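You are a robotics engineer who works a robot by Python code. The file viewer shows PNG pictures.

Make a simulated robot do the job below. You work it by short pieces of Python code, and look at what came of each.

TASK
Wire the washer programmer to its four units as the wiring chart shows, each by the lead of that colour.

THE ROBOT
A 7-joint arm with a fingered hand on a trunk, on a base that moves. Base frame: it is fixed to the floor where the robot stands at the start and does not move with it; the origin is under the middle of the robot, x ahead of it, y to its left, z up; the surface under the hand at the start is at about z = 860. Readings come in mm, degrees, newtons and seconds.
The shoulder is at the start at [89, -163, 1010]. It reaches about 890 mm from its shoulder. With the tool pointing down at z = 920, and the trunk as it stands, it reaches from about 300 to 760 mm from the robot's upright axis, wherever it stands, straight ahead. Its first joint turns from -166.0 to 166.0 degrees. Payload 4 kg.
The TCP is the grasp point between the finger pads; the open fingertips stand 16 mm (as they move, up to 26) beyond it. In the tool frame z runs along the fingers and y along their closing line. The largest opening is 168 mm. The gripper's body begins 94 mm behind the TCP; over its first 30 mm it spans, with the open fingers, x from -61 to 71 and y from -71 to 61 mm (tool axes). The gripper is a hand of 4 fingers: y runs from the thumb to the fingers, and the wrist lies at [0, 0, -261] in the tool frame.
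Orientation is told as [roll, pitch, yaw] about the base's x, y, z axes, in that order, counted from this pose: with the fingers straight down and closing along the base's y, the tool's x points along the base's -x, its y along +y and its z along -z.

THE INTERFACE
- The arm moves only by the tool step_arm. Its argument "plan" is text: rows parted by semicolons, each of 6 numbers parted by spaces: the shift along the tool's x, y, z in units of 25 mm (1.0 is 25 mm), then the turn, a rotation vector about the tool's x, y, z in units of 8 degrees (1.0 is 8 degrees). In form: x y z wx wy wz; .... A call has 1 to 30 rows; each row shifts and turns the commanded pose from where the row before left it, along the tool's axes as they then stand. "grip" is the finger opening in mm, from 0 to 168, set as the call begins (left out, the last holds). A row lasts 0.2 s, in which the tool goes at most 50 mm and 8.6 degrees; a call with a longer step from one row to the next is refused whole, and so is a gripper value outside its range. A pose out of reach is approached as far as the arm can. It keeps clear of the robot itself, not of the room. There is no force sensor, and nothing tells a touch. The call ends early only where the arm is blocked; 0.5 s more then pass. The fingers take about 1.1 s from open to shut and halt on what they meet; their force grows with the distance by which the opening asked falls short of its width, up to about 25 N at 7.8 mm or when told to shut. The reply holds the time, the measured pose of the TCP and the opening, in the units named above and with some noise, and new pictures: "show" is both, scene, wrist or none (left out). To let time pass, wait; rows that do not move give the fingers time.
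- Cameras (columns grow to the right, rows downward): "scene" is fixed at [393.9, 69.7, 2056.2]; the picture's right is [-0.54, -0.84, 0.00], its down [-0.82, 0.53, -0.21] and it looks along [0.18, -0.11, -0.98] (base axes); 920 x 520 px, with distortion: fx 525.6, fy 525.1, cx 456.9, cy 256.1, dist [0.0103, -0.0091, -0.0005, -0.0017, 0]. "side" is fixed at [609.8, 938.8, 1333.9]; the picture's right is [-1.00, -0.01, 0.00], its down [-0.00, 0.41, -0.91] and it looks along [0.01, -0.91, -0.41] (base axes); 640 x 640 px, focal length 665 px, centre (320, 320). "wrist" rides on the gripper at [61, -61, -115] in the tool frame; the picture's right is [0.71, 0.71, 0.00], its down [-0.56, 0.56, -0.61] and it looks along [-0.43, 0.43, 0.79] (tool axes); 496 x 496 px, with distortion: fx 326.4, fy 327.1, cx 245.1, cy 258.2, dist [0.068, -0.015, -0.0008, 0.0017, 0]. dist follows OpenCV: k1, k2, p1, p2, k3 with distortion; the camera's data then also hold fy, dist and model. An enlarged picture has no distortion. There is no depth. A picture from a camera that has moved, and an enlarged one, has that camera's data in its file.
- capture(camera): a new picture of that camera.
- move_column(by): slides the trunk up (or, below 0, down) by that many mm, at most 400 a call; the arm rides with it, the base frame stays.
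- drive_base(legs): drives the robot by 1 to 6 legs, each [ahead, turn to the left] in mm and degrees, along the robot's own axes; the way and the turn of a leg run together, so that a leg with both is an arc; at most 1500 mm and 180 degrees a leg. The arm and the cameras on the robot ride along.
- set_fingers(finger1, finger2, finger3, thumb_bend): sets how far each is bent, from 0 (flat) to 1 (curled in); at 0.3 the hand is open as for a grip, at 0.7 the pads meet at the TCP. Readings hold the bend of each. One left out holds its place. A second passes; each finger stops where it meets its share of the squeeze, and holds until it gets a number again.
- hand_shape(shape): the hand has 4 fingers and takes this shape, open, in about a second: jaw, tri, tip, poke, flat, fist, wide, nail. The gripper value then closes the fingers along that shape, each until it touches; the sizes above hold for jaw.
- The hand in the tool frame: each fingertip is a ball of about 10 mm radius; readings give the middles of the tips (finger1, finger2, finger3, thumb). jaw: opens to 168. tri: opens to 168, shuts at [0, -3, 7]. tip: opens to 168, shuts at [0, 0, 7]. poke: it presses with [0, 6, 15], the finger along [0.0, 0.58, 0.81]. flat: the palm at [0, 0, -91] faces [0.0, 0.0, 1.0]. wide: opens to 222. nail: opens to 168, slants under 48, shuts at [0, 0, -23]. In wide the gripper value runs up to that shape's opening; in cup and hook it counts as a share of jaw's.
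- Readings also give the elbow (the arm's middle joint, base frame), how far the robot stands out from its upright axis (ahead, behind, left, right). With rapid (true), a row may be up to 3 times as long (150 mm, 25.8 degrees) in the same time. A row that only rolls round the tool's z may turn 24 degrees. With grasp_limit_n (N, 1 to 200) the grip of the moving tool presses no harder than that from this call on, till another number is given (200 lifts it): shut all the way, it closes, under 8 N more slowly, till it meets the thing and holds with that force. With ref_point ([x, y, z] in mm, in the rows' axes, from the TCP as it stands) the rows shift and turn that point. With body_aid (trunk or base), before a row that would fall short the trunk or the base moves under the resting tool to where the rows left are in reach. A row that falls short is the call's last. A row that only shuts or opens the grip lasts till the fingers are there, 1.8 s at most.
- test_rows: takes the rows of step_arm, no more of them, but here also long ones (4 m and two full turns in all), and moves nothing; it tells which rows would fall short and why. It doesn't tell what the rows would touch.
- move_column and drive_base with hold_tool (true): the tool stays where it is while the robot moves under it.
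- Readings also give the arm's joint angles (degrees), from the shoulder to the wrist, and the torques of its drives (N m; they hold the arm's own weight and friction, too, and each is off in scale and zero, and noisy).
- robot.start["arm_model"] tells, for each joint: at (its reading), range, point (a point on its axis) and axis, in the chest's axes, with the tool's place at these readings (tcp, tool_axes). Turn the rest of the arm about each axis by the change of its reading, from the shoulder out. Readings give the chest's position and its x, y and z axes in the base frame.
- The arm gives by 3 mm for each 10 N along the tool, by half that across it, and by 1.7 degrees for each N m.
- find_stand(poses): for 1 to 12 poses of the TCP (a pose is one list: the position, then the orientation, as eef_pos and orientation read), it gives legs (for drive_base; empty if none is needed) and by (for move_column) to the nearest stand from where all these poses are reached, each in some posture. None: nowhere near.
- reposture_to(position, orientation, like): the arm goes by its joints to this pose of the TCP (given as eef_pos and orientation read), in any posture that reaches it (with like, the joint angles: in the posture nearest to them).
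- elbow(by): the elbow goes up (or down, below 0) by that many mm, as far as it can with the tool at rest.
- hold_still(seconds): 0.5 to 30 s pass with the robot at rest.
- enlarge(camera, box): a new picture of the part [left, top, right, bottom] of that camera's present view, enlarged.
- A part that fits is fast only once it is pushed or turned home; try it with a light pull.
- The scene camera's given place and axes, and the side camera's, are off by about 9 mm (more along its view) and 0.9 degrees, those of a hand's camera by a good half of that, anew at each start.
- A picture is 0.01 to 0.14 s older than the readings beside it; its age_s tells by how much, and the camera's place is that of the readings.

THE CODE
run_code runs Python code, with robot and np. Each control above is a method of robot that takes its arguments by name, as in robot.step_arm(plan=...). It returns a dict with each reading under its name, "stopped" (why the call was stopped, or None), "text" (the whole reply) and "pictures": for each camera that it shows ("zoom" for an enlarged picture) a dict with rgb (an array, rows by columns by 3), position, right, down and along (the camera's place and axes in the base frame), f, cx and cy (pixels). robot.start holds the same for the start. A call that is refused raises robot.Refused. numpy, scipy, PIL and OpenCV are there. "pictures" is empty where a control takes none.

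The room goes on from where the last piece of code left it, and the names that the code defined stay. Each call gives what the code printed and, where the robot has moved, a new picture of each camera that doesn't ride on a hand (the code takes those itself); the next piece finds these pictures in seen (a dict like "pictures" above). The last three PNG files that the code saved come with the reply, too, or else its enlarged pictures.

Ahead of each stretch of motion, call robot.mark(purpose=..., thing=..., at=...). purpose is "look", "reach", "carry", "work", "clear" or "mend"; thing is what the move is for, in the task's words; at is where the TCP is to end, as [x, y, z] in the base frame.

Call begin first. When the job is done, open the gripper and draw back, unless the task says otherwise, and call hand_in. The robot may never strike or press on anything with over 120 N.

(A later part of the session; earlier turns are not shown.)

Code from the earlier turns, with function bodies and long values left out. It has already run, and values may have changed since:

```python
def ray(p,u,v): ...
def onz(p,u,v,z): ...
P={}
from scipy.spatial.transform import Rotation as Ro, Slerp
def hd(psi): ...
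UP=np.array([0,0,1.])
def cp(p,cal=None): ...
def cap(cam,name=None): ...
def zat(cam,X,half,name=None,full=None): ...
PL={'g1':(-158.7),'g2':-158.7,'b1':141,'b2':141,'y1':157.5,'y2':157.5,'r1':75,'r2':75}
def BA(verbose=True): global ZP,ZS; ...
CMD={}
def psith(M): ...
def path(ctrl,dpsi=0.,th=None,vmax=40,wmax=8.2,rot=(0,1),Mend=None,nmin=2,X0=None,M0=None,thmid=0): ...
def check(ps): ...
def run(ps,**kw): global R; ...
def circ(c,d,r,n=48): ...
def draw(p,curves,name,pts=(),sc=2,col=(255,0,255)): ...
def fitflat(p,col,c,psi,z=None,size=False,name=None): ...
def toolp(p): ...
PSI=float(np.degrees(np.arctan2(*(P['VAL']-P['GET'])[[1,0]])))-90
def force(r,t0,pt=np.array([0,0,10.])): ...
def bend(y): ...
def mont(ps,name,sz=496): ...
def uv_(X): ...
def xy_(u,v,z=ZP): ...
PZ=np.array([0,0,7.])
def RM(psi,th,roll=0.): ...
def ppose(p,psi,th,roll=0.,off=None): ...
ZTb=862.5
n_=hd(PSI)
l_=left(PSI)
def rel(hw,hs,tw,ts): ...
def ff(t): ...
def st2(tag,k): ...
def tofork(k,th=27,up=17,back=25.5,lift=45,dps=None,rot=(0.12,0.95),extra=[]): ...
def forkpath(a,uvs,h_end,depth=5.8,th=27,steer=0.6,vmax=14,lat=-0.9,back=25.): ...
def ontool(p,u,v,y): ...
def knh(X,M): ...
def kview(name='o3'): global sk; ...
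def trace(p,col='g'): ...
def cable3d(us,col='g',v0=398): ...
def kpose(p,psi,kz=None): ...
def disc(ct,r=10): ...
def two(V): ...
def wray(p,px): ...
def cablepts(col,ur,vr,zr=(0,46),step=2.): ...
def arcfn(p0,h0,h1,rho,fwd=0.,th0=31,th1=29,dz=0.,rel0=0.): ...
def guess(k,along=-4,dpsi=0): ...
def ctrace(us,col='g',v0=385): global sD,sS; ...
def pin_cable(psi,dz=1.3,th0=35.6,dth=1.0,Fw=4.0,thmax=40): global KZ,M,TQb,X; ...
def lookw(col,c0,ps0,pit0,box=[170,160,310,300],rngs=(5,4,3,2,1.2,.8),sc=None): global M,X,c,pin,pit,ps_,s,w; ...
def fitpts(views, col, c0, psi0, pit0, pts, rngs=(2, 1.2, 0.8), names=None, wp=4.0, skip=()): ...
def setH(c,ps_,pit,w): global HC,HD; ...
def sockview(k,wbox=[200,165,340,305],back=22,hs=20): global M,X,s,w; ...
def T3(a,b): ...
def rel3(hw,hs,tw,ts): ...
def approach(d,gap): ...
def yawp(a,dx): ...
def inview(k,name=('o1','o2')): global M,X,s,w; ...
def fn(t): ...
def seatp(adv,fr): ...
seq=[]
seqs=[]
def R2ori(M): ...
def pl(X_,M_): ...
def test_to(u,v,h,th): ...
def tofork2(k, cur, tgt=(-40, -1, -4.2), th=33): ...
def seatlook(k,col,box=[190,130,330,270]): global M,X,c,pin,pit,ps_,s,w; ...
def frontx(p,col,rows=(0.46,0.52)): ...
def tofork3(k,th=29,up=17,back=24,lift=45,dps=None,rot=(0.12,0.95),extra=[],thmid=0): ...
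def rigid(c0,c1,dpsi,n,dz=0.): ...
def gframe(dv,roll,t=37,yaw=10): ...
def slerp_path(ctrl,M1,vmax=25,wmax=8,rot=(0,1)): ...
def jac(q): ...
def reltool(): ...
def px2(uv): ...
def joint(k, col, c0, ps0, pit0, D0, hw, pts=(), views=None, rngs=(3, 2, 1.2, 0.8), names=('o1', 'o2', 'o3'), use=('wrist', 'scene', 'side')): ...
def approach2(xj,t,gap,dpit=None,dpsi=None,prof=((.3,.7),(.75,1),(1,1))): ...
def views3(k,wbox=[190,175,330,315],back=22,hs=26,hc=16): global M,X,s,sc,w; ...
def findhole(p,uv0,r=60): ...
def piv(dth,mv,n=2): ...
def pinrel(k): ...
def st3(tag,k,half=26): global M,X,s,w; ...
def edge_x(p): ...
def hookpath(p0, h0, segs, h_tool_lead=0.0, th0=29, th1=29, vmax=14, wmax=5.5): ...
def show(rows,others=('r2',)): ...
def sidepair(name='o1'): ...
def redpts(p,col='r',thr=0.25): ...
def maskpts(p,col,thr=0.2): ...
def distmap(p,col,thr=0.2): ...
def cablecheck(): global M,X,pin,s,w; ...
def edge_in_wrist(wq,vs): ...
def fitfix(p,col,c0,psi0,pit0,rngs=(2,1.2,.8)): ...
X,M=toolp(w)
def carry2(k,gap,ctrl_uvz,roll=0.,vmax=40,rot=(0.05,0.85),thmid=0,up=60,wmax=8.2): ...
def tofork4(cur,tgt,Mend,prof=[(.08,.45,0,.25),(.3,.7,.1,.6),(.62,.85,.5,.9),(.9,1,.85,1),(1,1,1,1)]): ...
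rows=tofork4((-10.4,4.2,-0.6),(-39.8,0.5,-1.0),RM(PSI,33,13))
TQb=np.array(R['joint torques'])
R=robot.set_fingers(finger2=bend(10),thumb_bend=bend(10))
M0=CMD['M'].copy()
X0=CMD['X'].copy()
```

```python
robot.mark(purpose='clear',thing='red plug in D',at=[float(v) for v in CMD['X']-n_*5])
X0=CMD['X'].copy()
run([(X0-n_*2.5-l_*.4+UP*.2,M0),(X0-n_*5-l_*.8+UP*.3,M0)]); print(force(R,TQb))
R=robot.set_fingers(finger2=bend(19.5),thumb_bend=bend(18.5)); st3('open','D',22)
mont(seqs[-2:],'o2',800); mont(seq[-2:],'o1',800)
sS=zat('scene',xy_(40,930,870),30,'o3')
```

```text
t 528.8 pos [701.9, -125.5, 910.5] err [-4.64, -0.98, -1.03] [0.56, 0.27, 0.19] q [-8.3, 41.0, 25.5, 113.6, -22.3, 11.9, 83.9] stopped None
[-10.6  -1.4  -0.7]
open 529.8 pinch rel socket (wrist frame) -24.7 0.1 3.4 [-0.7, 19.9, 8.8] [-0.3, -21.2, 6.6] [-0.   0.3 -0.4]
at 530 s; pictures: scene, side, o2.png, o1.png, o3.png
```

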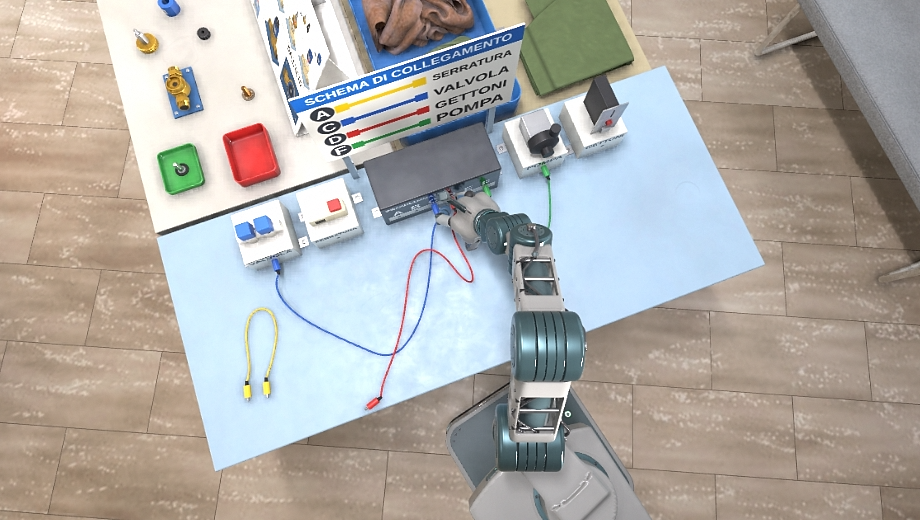

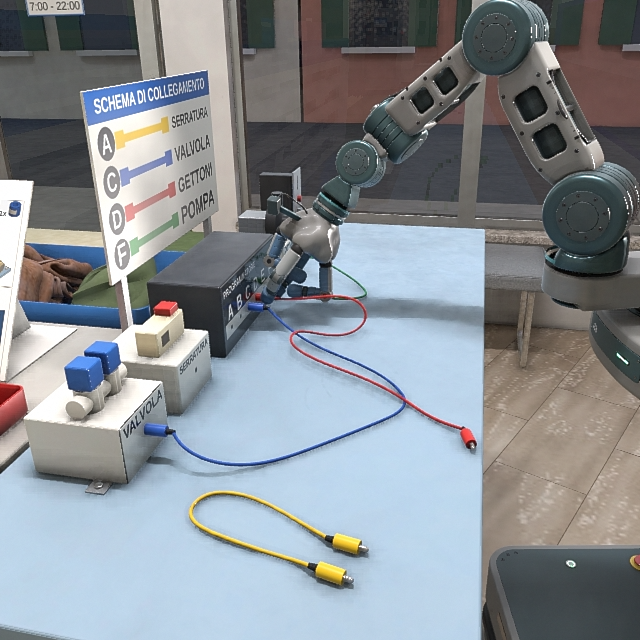

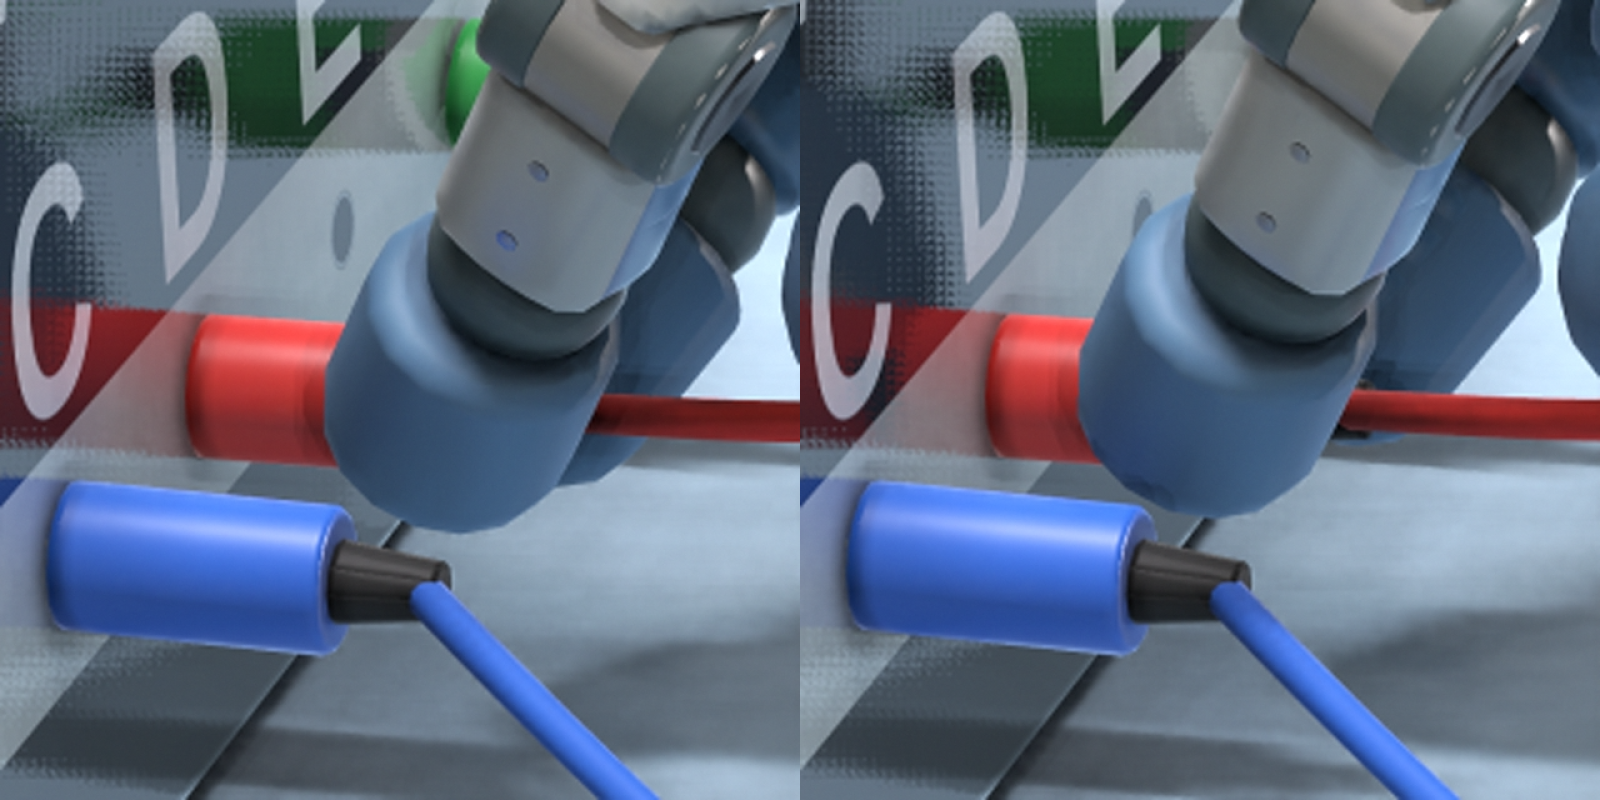

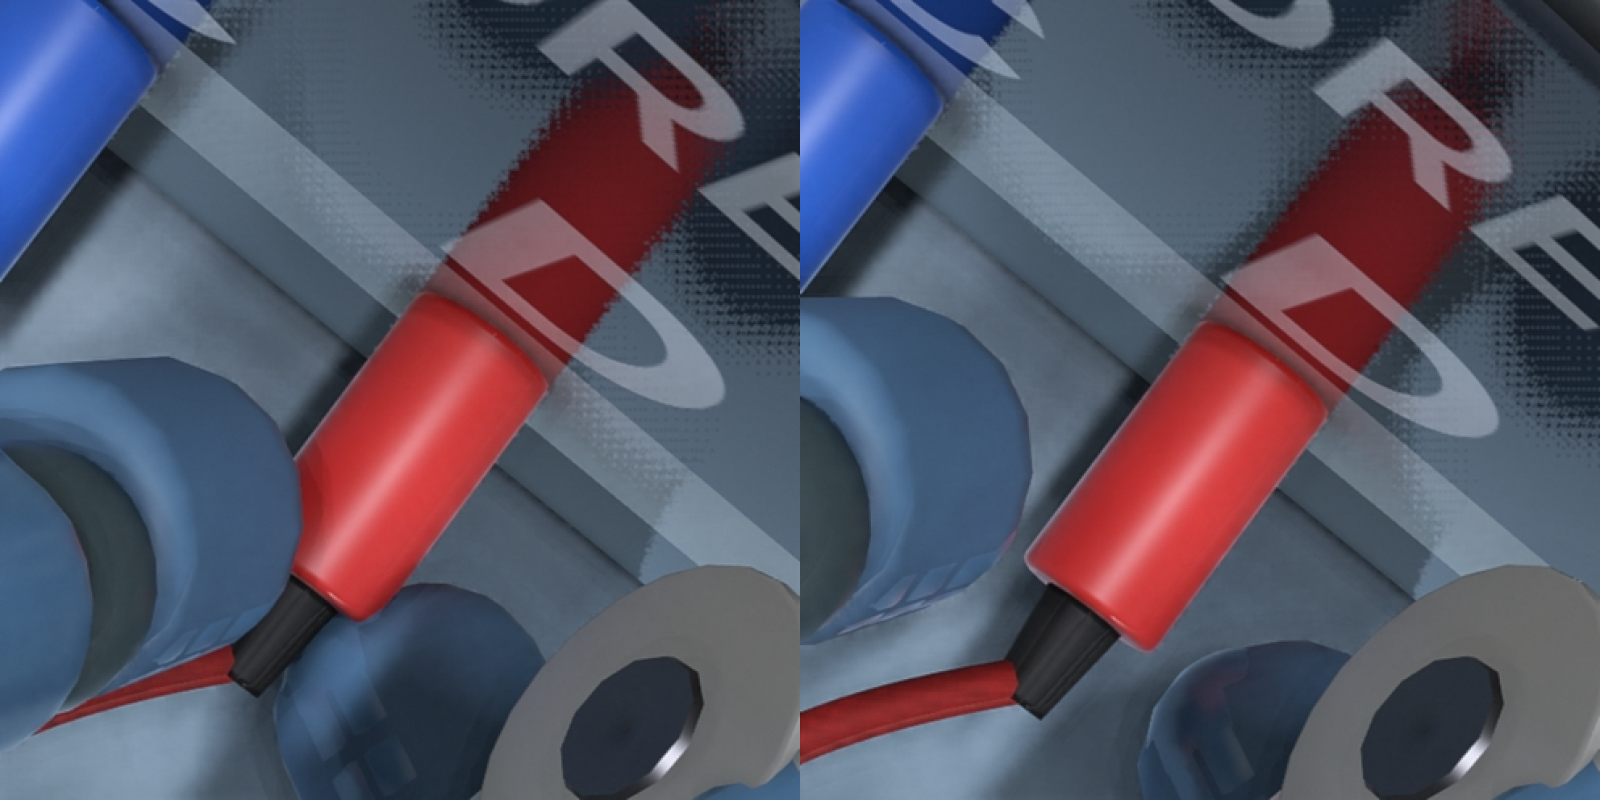

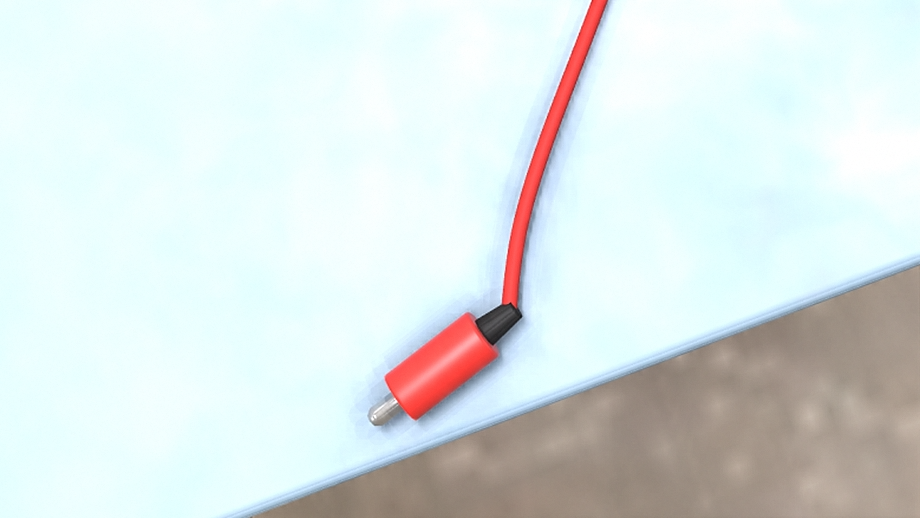

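```python
p=seqs[-4]
HD_=P['D']; HE,_=None,None
def onface(p,uv,ref):
    o,d=ray(cp(p),*uv); return o+d*((ref-o)@n_)/(d@n_)
k8=800/640
Dh=onface(p,(209/k8,389/k8),P['D']); Eh=onface(p,(343/k8,230/k8),P['D']); print(Dh,Eh,(Eh-Dh)@l_,(Eh-Dh)[2])
Fh=Eh+(Eh-Dh); Ch=Dh-(Eh-Dh)
draw(p,[circ(Fh,n_,6.75),circ(Ch,n_,6.75),circ(Dh,n_,6.75)],'o1')
draw(seqs[-1],[circ(Dh,n_,6.75)],'o2')
A_=onz(cp(sS),480,336,ZP); B_=onz(cp(sS),402,397,ZP); f_=fitflat(sS,'r',(A_+B_)/2,np.degrees(np.arctan2(*(B_-A_)[1::-1]))); P['r2']=f_[0]; PL['r2']=f_[1]; print(f_,uv_(P['r2']))
zat('side',P['r2'],24,'o3');
```

```text
[ 736.37 -128.91  902.48] [ 727.18 -170.66  902.3 ] -42.752942747944175 -0.1827162169205394
(array([443.7 , 255.44, 869.27]), np.float64(95.02500270201098), array([ 6.75, 25.6 ]), 90, 0.11949062188497513) [ 17.57 943.05]
at 530 s; pictures: o1.png, o2.png, o3.png
```

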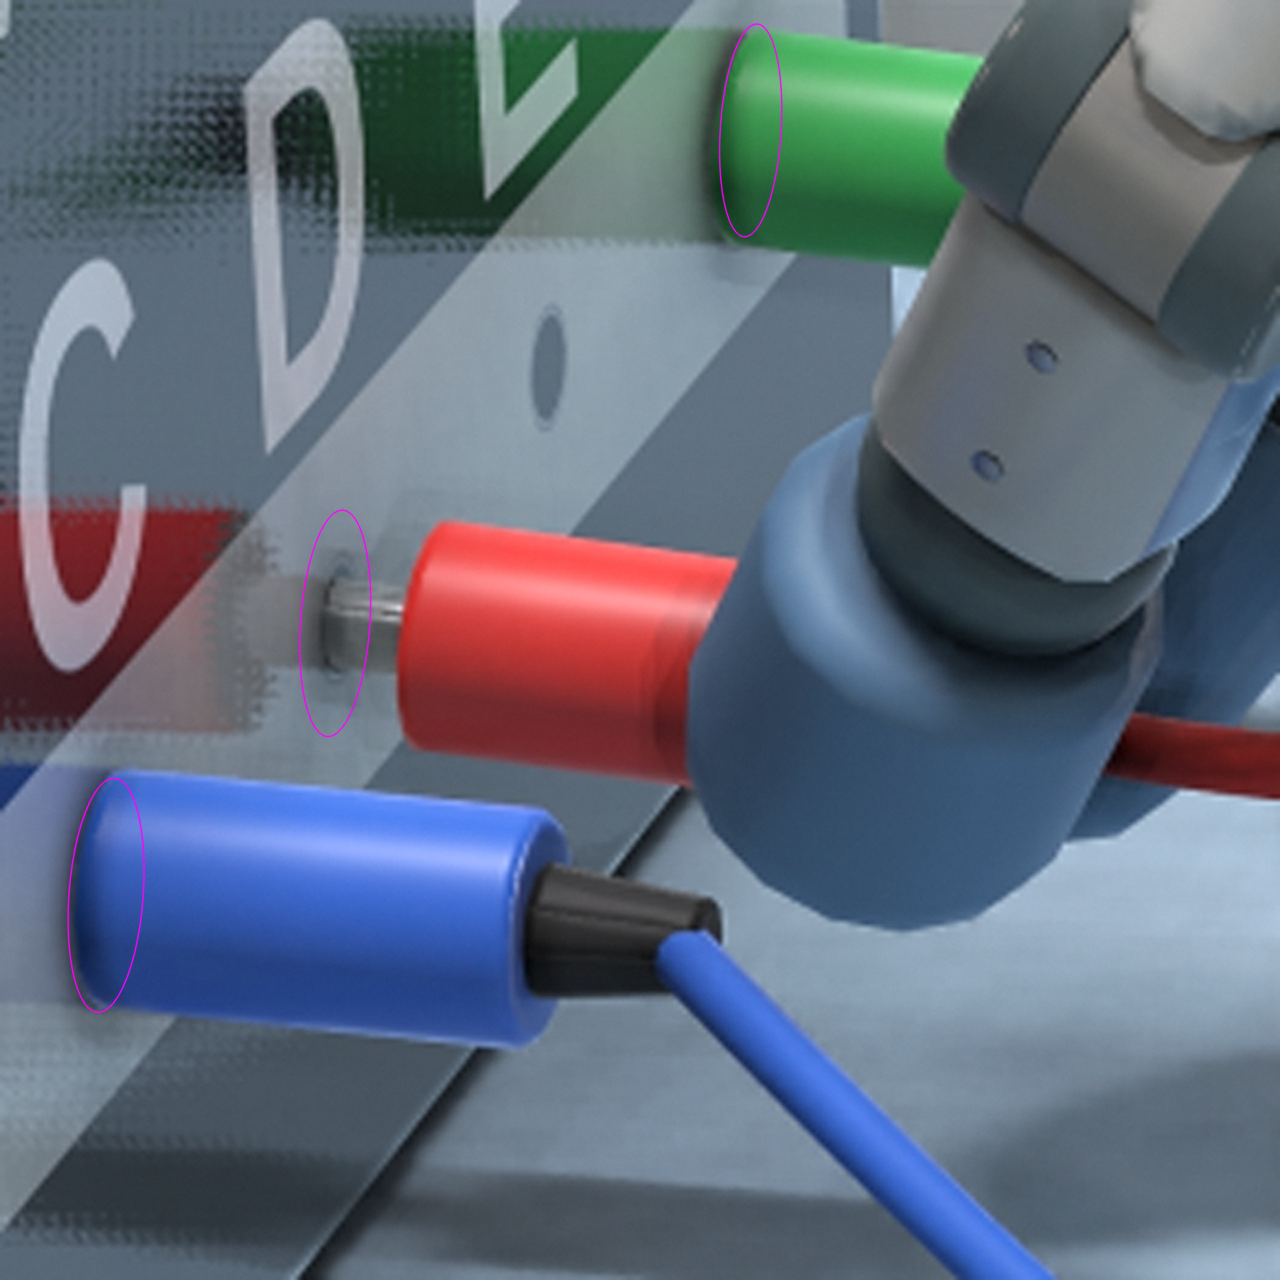

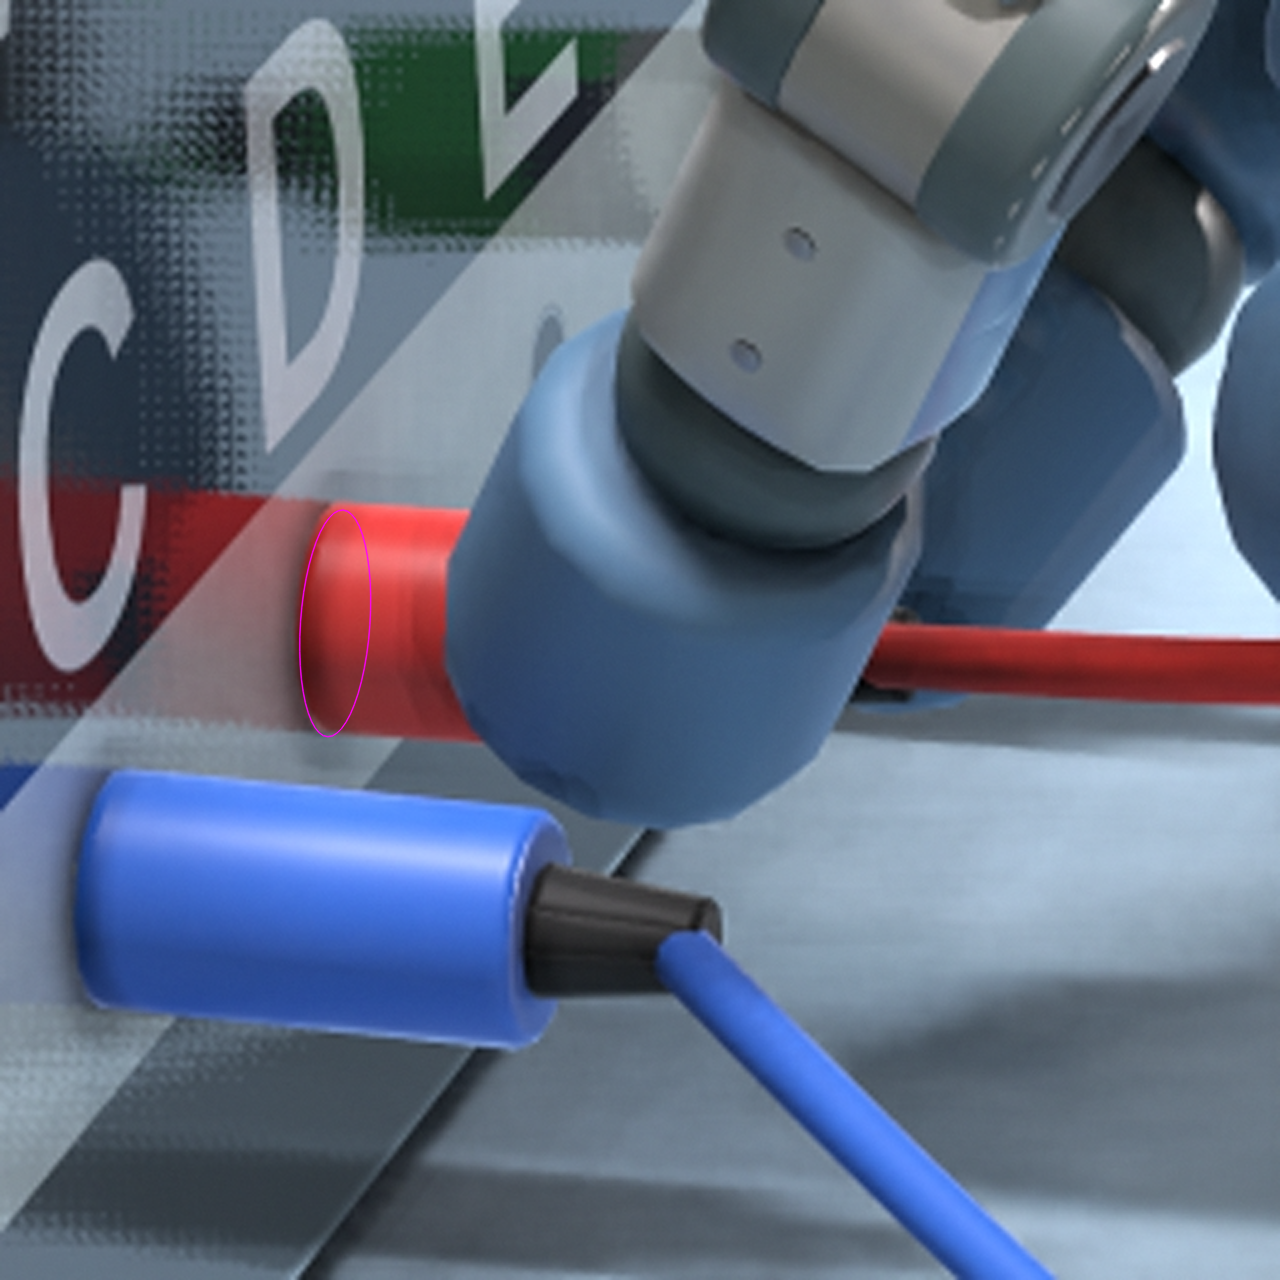

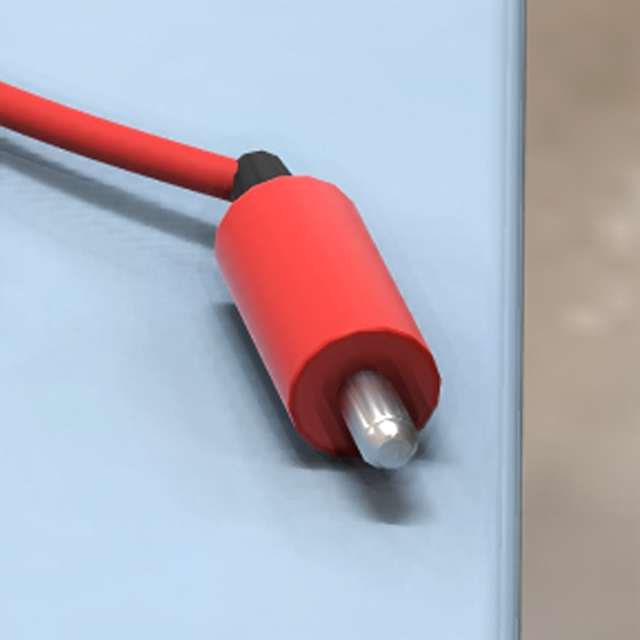

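```python
print(P['F'],Fh,(Fh-P['F']))
OFF=CMD['X']-toolp(cap('wrist'))[0]; print(OFF)
Ft=P['D']-l_*84.6
pc=CMD['X']+CMD['M']@PZ; tg=Ft-n_*35.5+UP*0.0+OFF
rows=slerp_path([pc+UP*45-n_*8,tg+UP*50-n_*8,tg],RM(PSI,33,0),vmax=26); print(len(rows),check(rows)[:30]); print([(round((X_+M_@PZ-pc)@l_),round((X_+M_@PZ-pc)@n_),round((X_+M_@PZ-pc)[2])) for X_,M_ in rows])
robot.mark(purpose='reach',thing='green plug in F',at=[float(v) for v in rows[-1][0]])
run(rows); TQb=np.array(R['joint torques']); P['F']=Ft
c,ps_,pit=Ft-n_*13.2,PSI,3.; r=seatlook('F','g'); zat('side',P['D']-n_*18,22,'o3');
```

```text
[ 718.23 -210.04  903.06] [ 717.99 -212.41  902.11] [-0.25 -2.37 -0.95]
[-1.57  0.08 -0.18]
6 every row is in reach
fingerti
[(-2, -2, 12), (-19, -8, 29), (-43, -11, 34), (-67, -14, 27), (-83, -12, 9), (-85, -11, -3)]
t 531.5 pos [675.9, -204.8, 907.8] err [-2.19, -1.26, -0.45] [0.1, -0.33, 0.62] q [-6.5, 42.4, 23.8, 115.3, -13.1, 9.8, 71.9] stopped None
edges [('wrist', 'body', 110), ('wrist', 'boot', 38), ('side', 'body', 86), ('side', 'boot', 1)] med res 0.086 rp 6.64
psi -13.8 pit 3.4 tip rel 9.1 1.3 0.5 pinch rel rear centre -13.6 -3.9 0.9 [0.1, 20.4, 6.9] [-0.2, -19.9, 6.8]
at 532 s; pictures: scene, side, o1.png, o2.png, o3.png
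```

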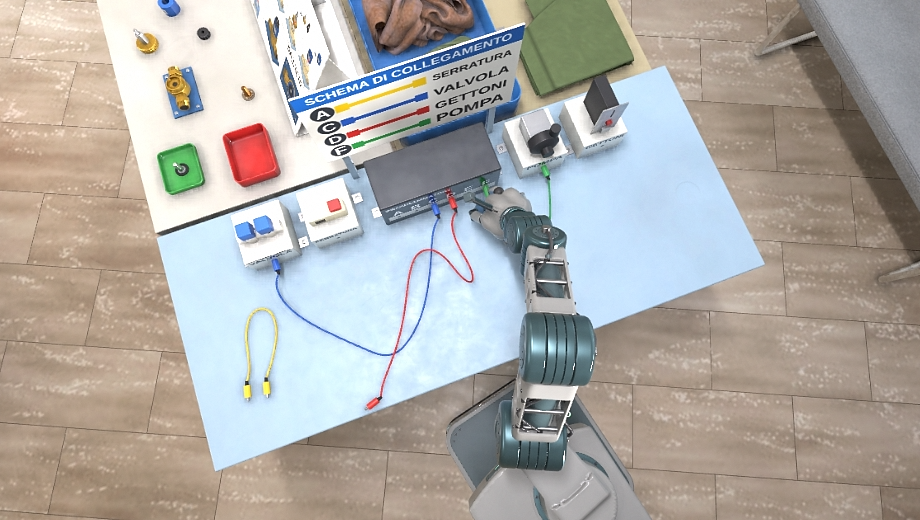

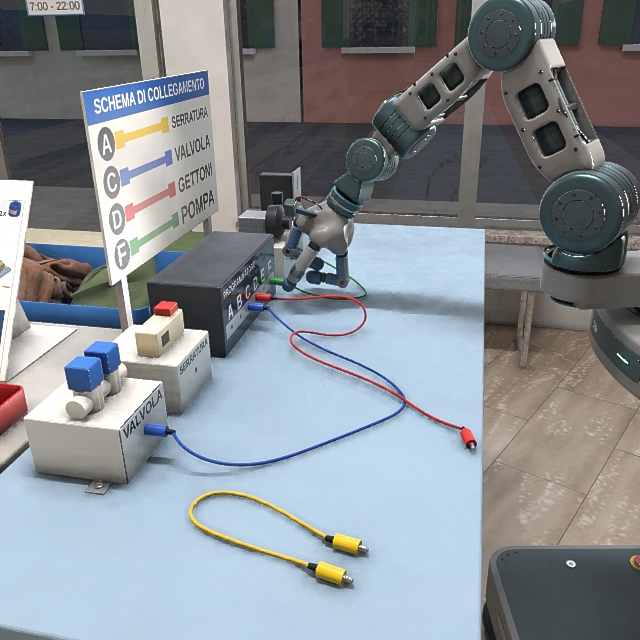

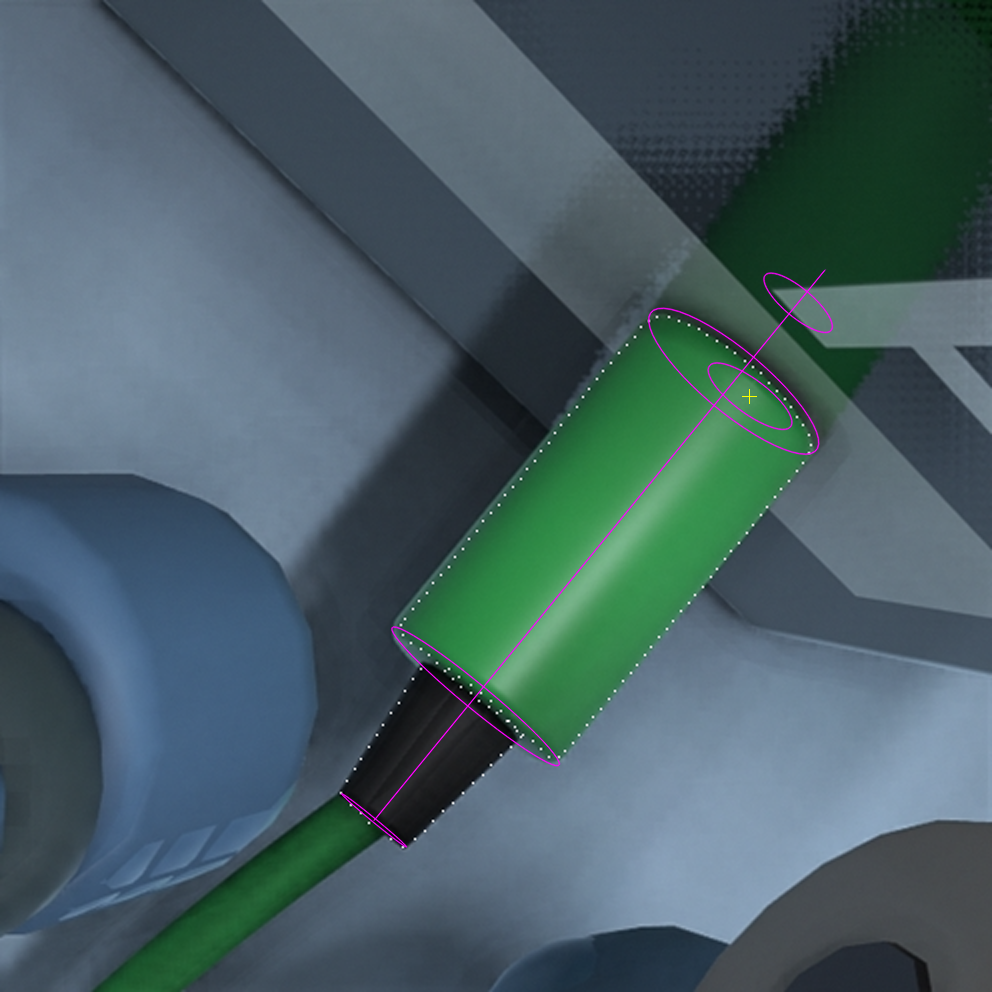

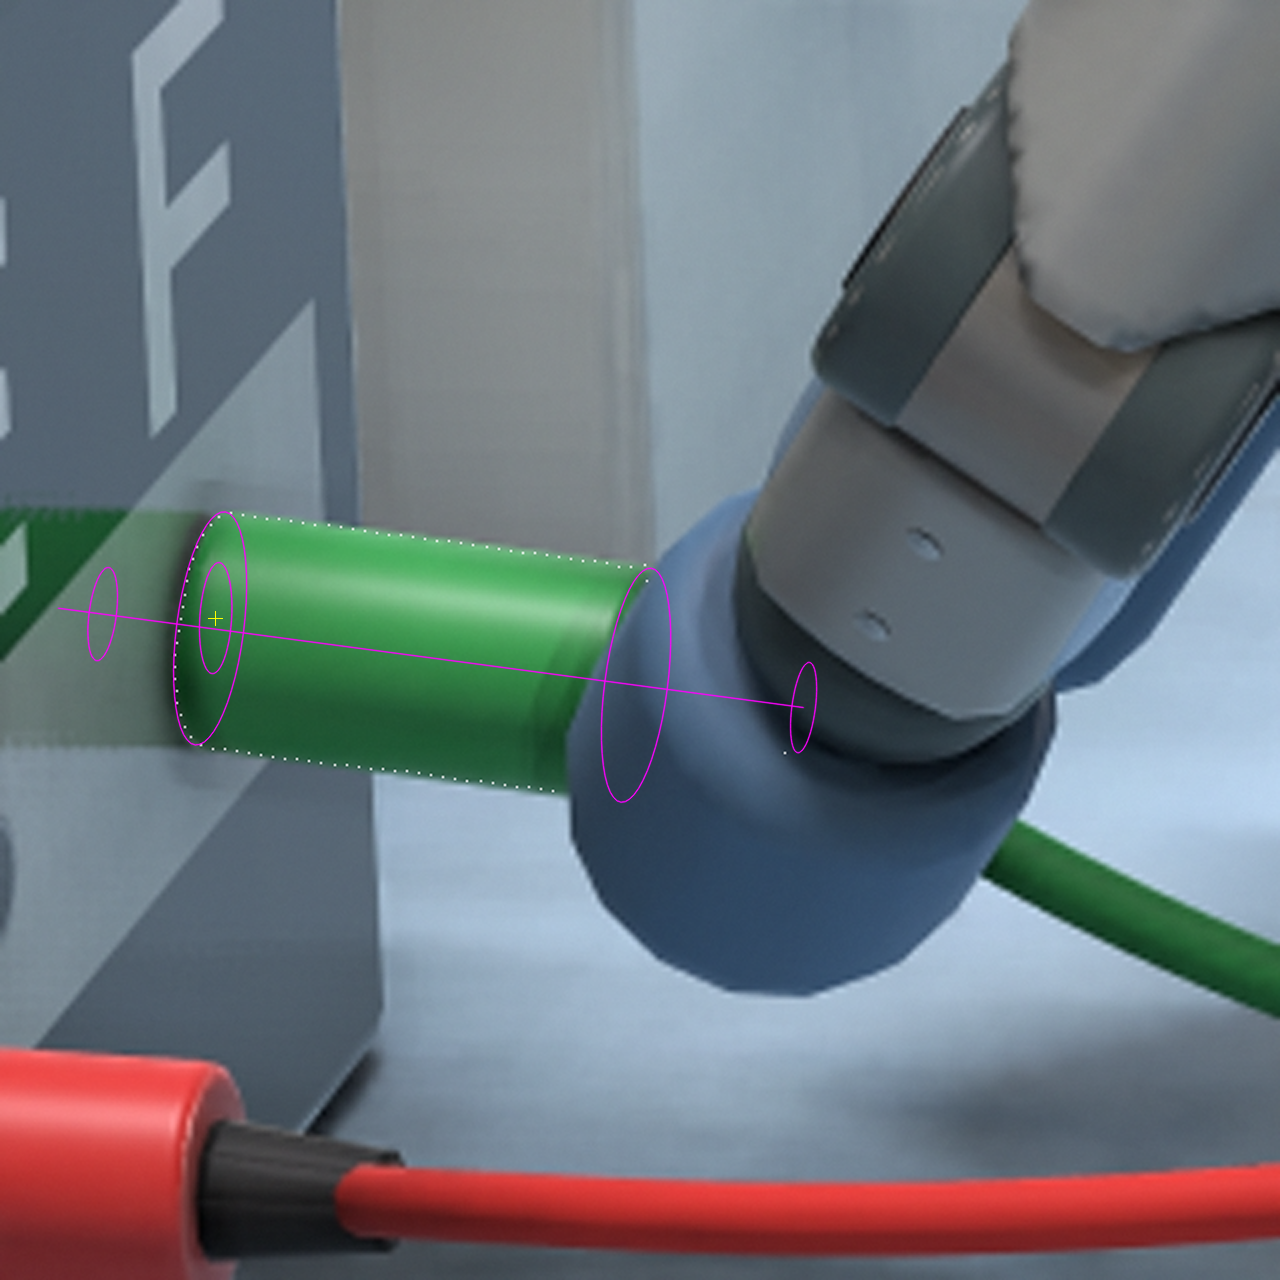

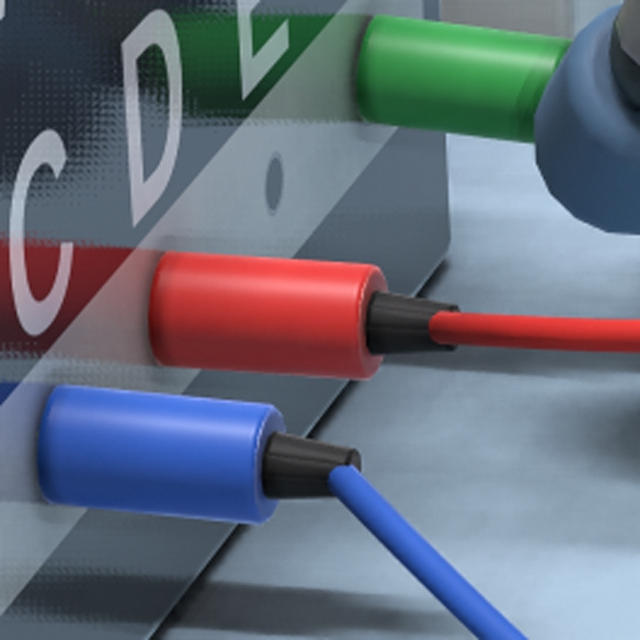

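```python
robot.mark(purpose='work',thing='press green plug home in F',at=[float(v) for v in CMD['X']+n_*11])
X0=CMD['X'].copy(); M0=CMD['M'].copy()
run([(X0+n_*2.5+l_*2.4-UP*.5,M0),(X0+n_*5+l_*3.3-UP*.7,M0)]); TQb=np.array(R['joint torques'])
R=robot.set_fingers(finger2=bend(10),thumb_bend=bend(10)); st3('closed','F',20)
X0=CMD['X'].copy()
run([(X0+n_*a_+UP*2.6*(a_/10.5)**2,M0) for a_ in (3,7,10.5)]); st3('push','F',20)
mont(seqs[-2:],'o2',800); mont(seq[-2:],'o1',800)
```

```text
t 532.4 pos [682.5, -201.2, 905.7] err [-1.19, 0.19, -1.86] [0.12, -0.23, 0.52] q [-6.7, 41.7, 24.8, 113.9, -12.6, 9.9, 72.8] stopped None
closed 533.6 pinch rel socket (wrist frame) -33.5 1.3 -1.5 [0.0, 10.8, 5.9] [0.1, -12.3, 6.7] [ 0.5 -1.1 -0.3]
t 534.8 pos [687.8, -201.6, 908.9] err [-6.14, 2.05, -1.26] [0.21, 0.16, 0.12] q [-6.6, 40.8, 25.5, 111.8, -12.1, 11.7, 73.7] stopped None
push 534.8 pinch rel socket (wrist frame) -25.9 2.0 1.3 [-1.0, 16.1, 6.8] [-0.3, -11.1, 6.6] [-11.6  -0.1   4.1]
at 535 s; pictures: scene, side, o2.png, o1.png
```

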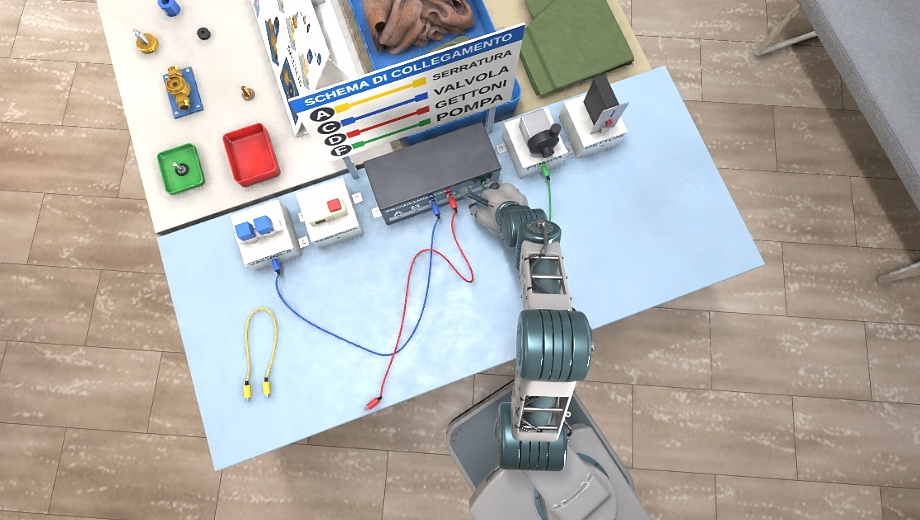

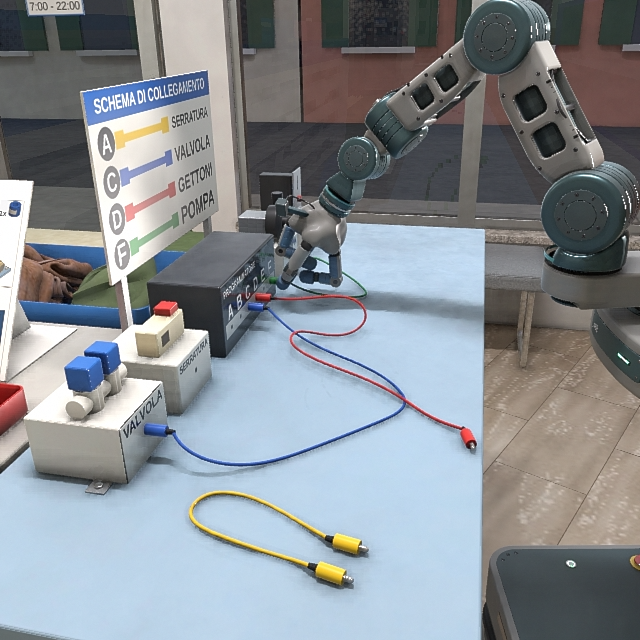

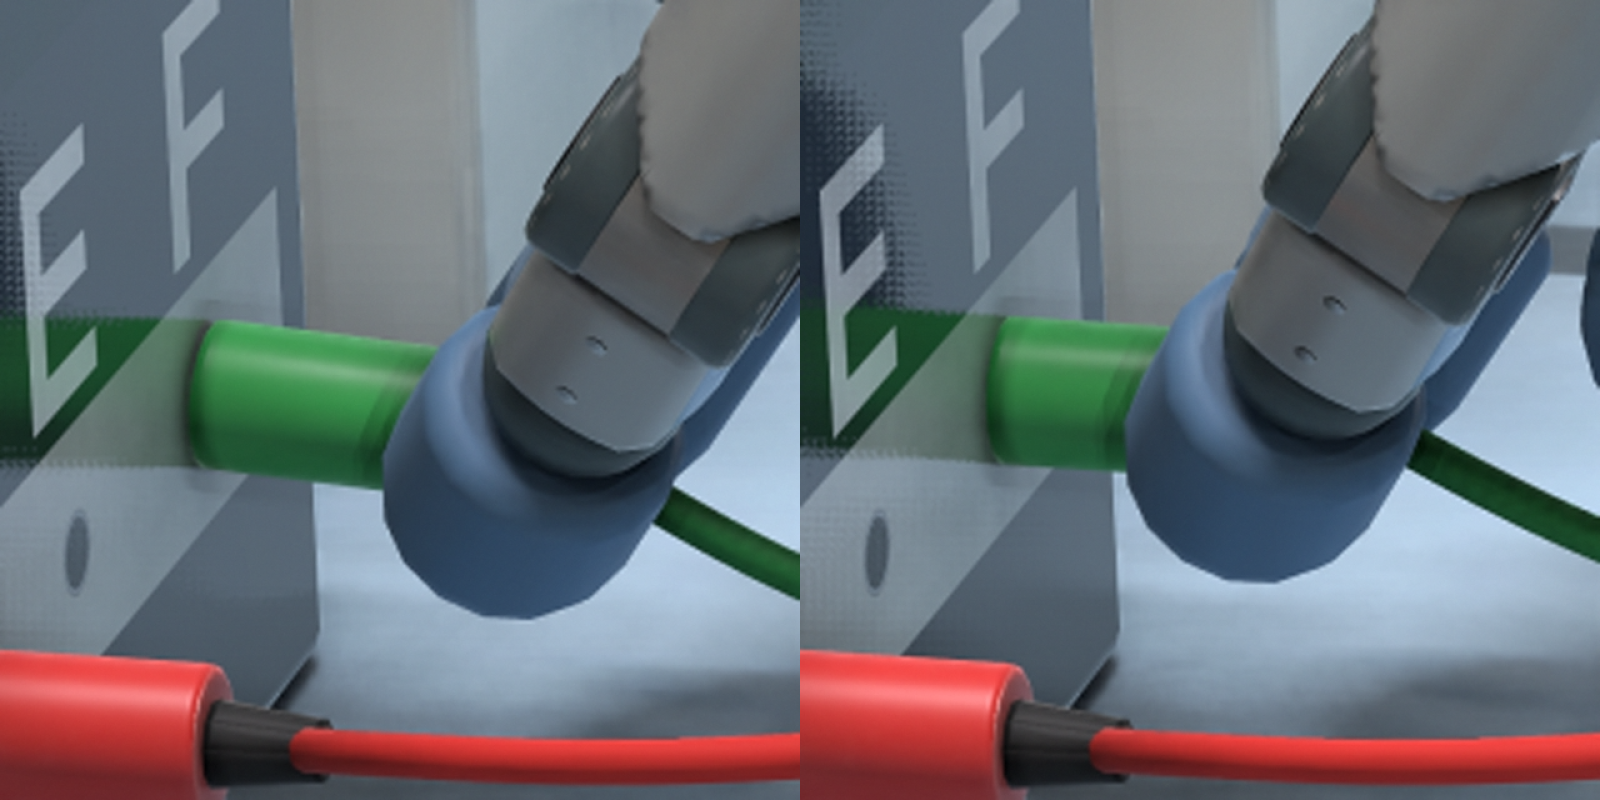

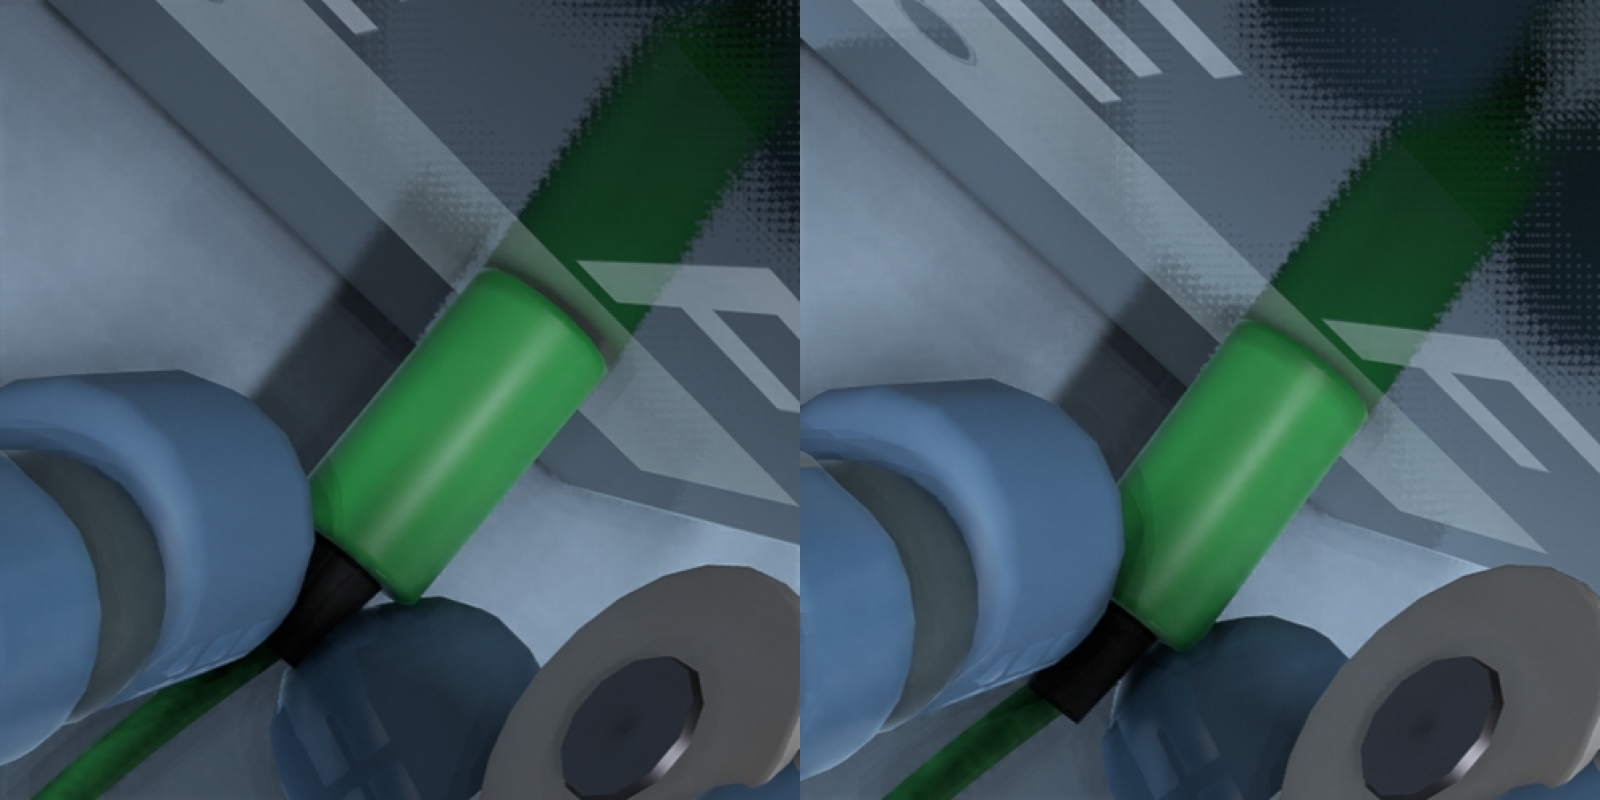

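```python
robot.mark(purpose='clear',thing='green plug in F',at=[float(v) for v in CMD['X']])
R=robot.set_fingers(finger2=bend(20.5),thumb_bend=bend(19.5)); st3('open','F',20); mont(seqs[-2:],'o2',800)
def tofork5(c,psi,th,up=17,back=0.,lift=50,dps=None,rot=(0.12,0.95),extra=[],thmid=0,roll=0.):
    Xe,Me=ppose(c-hd(psi)*back+UP*up,psi,th,roll); X0=CMD['X']; p0=psith(CMD['M'])[0]; p1,t1=psith(Me)
    if dps is None: dps=(p1-p0)%360
    return path([X0-n_*8+UP*lift,X0-n_*70+UP*lift]+extra+[Xe+UP*55,Xe],dpsi=dps,th=t1,vmax=42,rot=rot,thmid=thmid,Mend=Me)
OFF=np.array([1.5,2,0.])
for th in (31,26):
  for thm in (0,-15):
    ps=tofork5(P['r2'],PL['r2'],th,thmid=thm,extra=[xy_(120,880,ZTb+90)])
    for vv in (945,985):
        ex=[ppose(P['r2']+UP*6,95,th),ppose(xy_(6,(943+vv)/2,ZP+6),92,th),ppose(xy_(1,vv,ZP+3),90,th,-10),ppose(xy_(1,vv,ZP),90,th,-20)]
        print(th,thm,vv,len(ps),check(ps+ex).split('\n')[0][:160])
zat('side',P['GET']+UP*50,50,'o1'); zat('scene',P['GET']+n_*30,40,'o3');
```

```text
open 535.7 pinch rel socket (wrist frame) -21.4 2.3 0.4 [-0.5, 23.7, 6.3] [-0.2, -20.4, 7.4] [ 0.9 -0.2 -1.1]
31 0 945 17 every row is in reach
31 0 985 17 every row is in reach
31 -15 945 17 every row is in reach
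31 -15 985 17 every row is in reach
26 0 945 17 every row is in reach
26 0 985 17 every row is in reach
26 -15 945 17 every row is in reach
26 -15 985 17 every row is in reach
at 536 s; pictures: scene, side, o2.png, o1.png, o3.png
```

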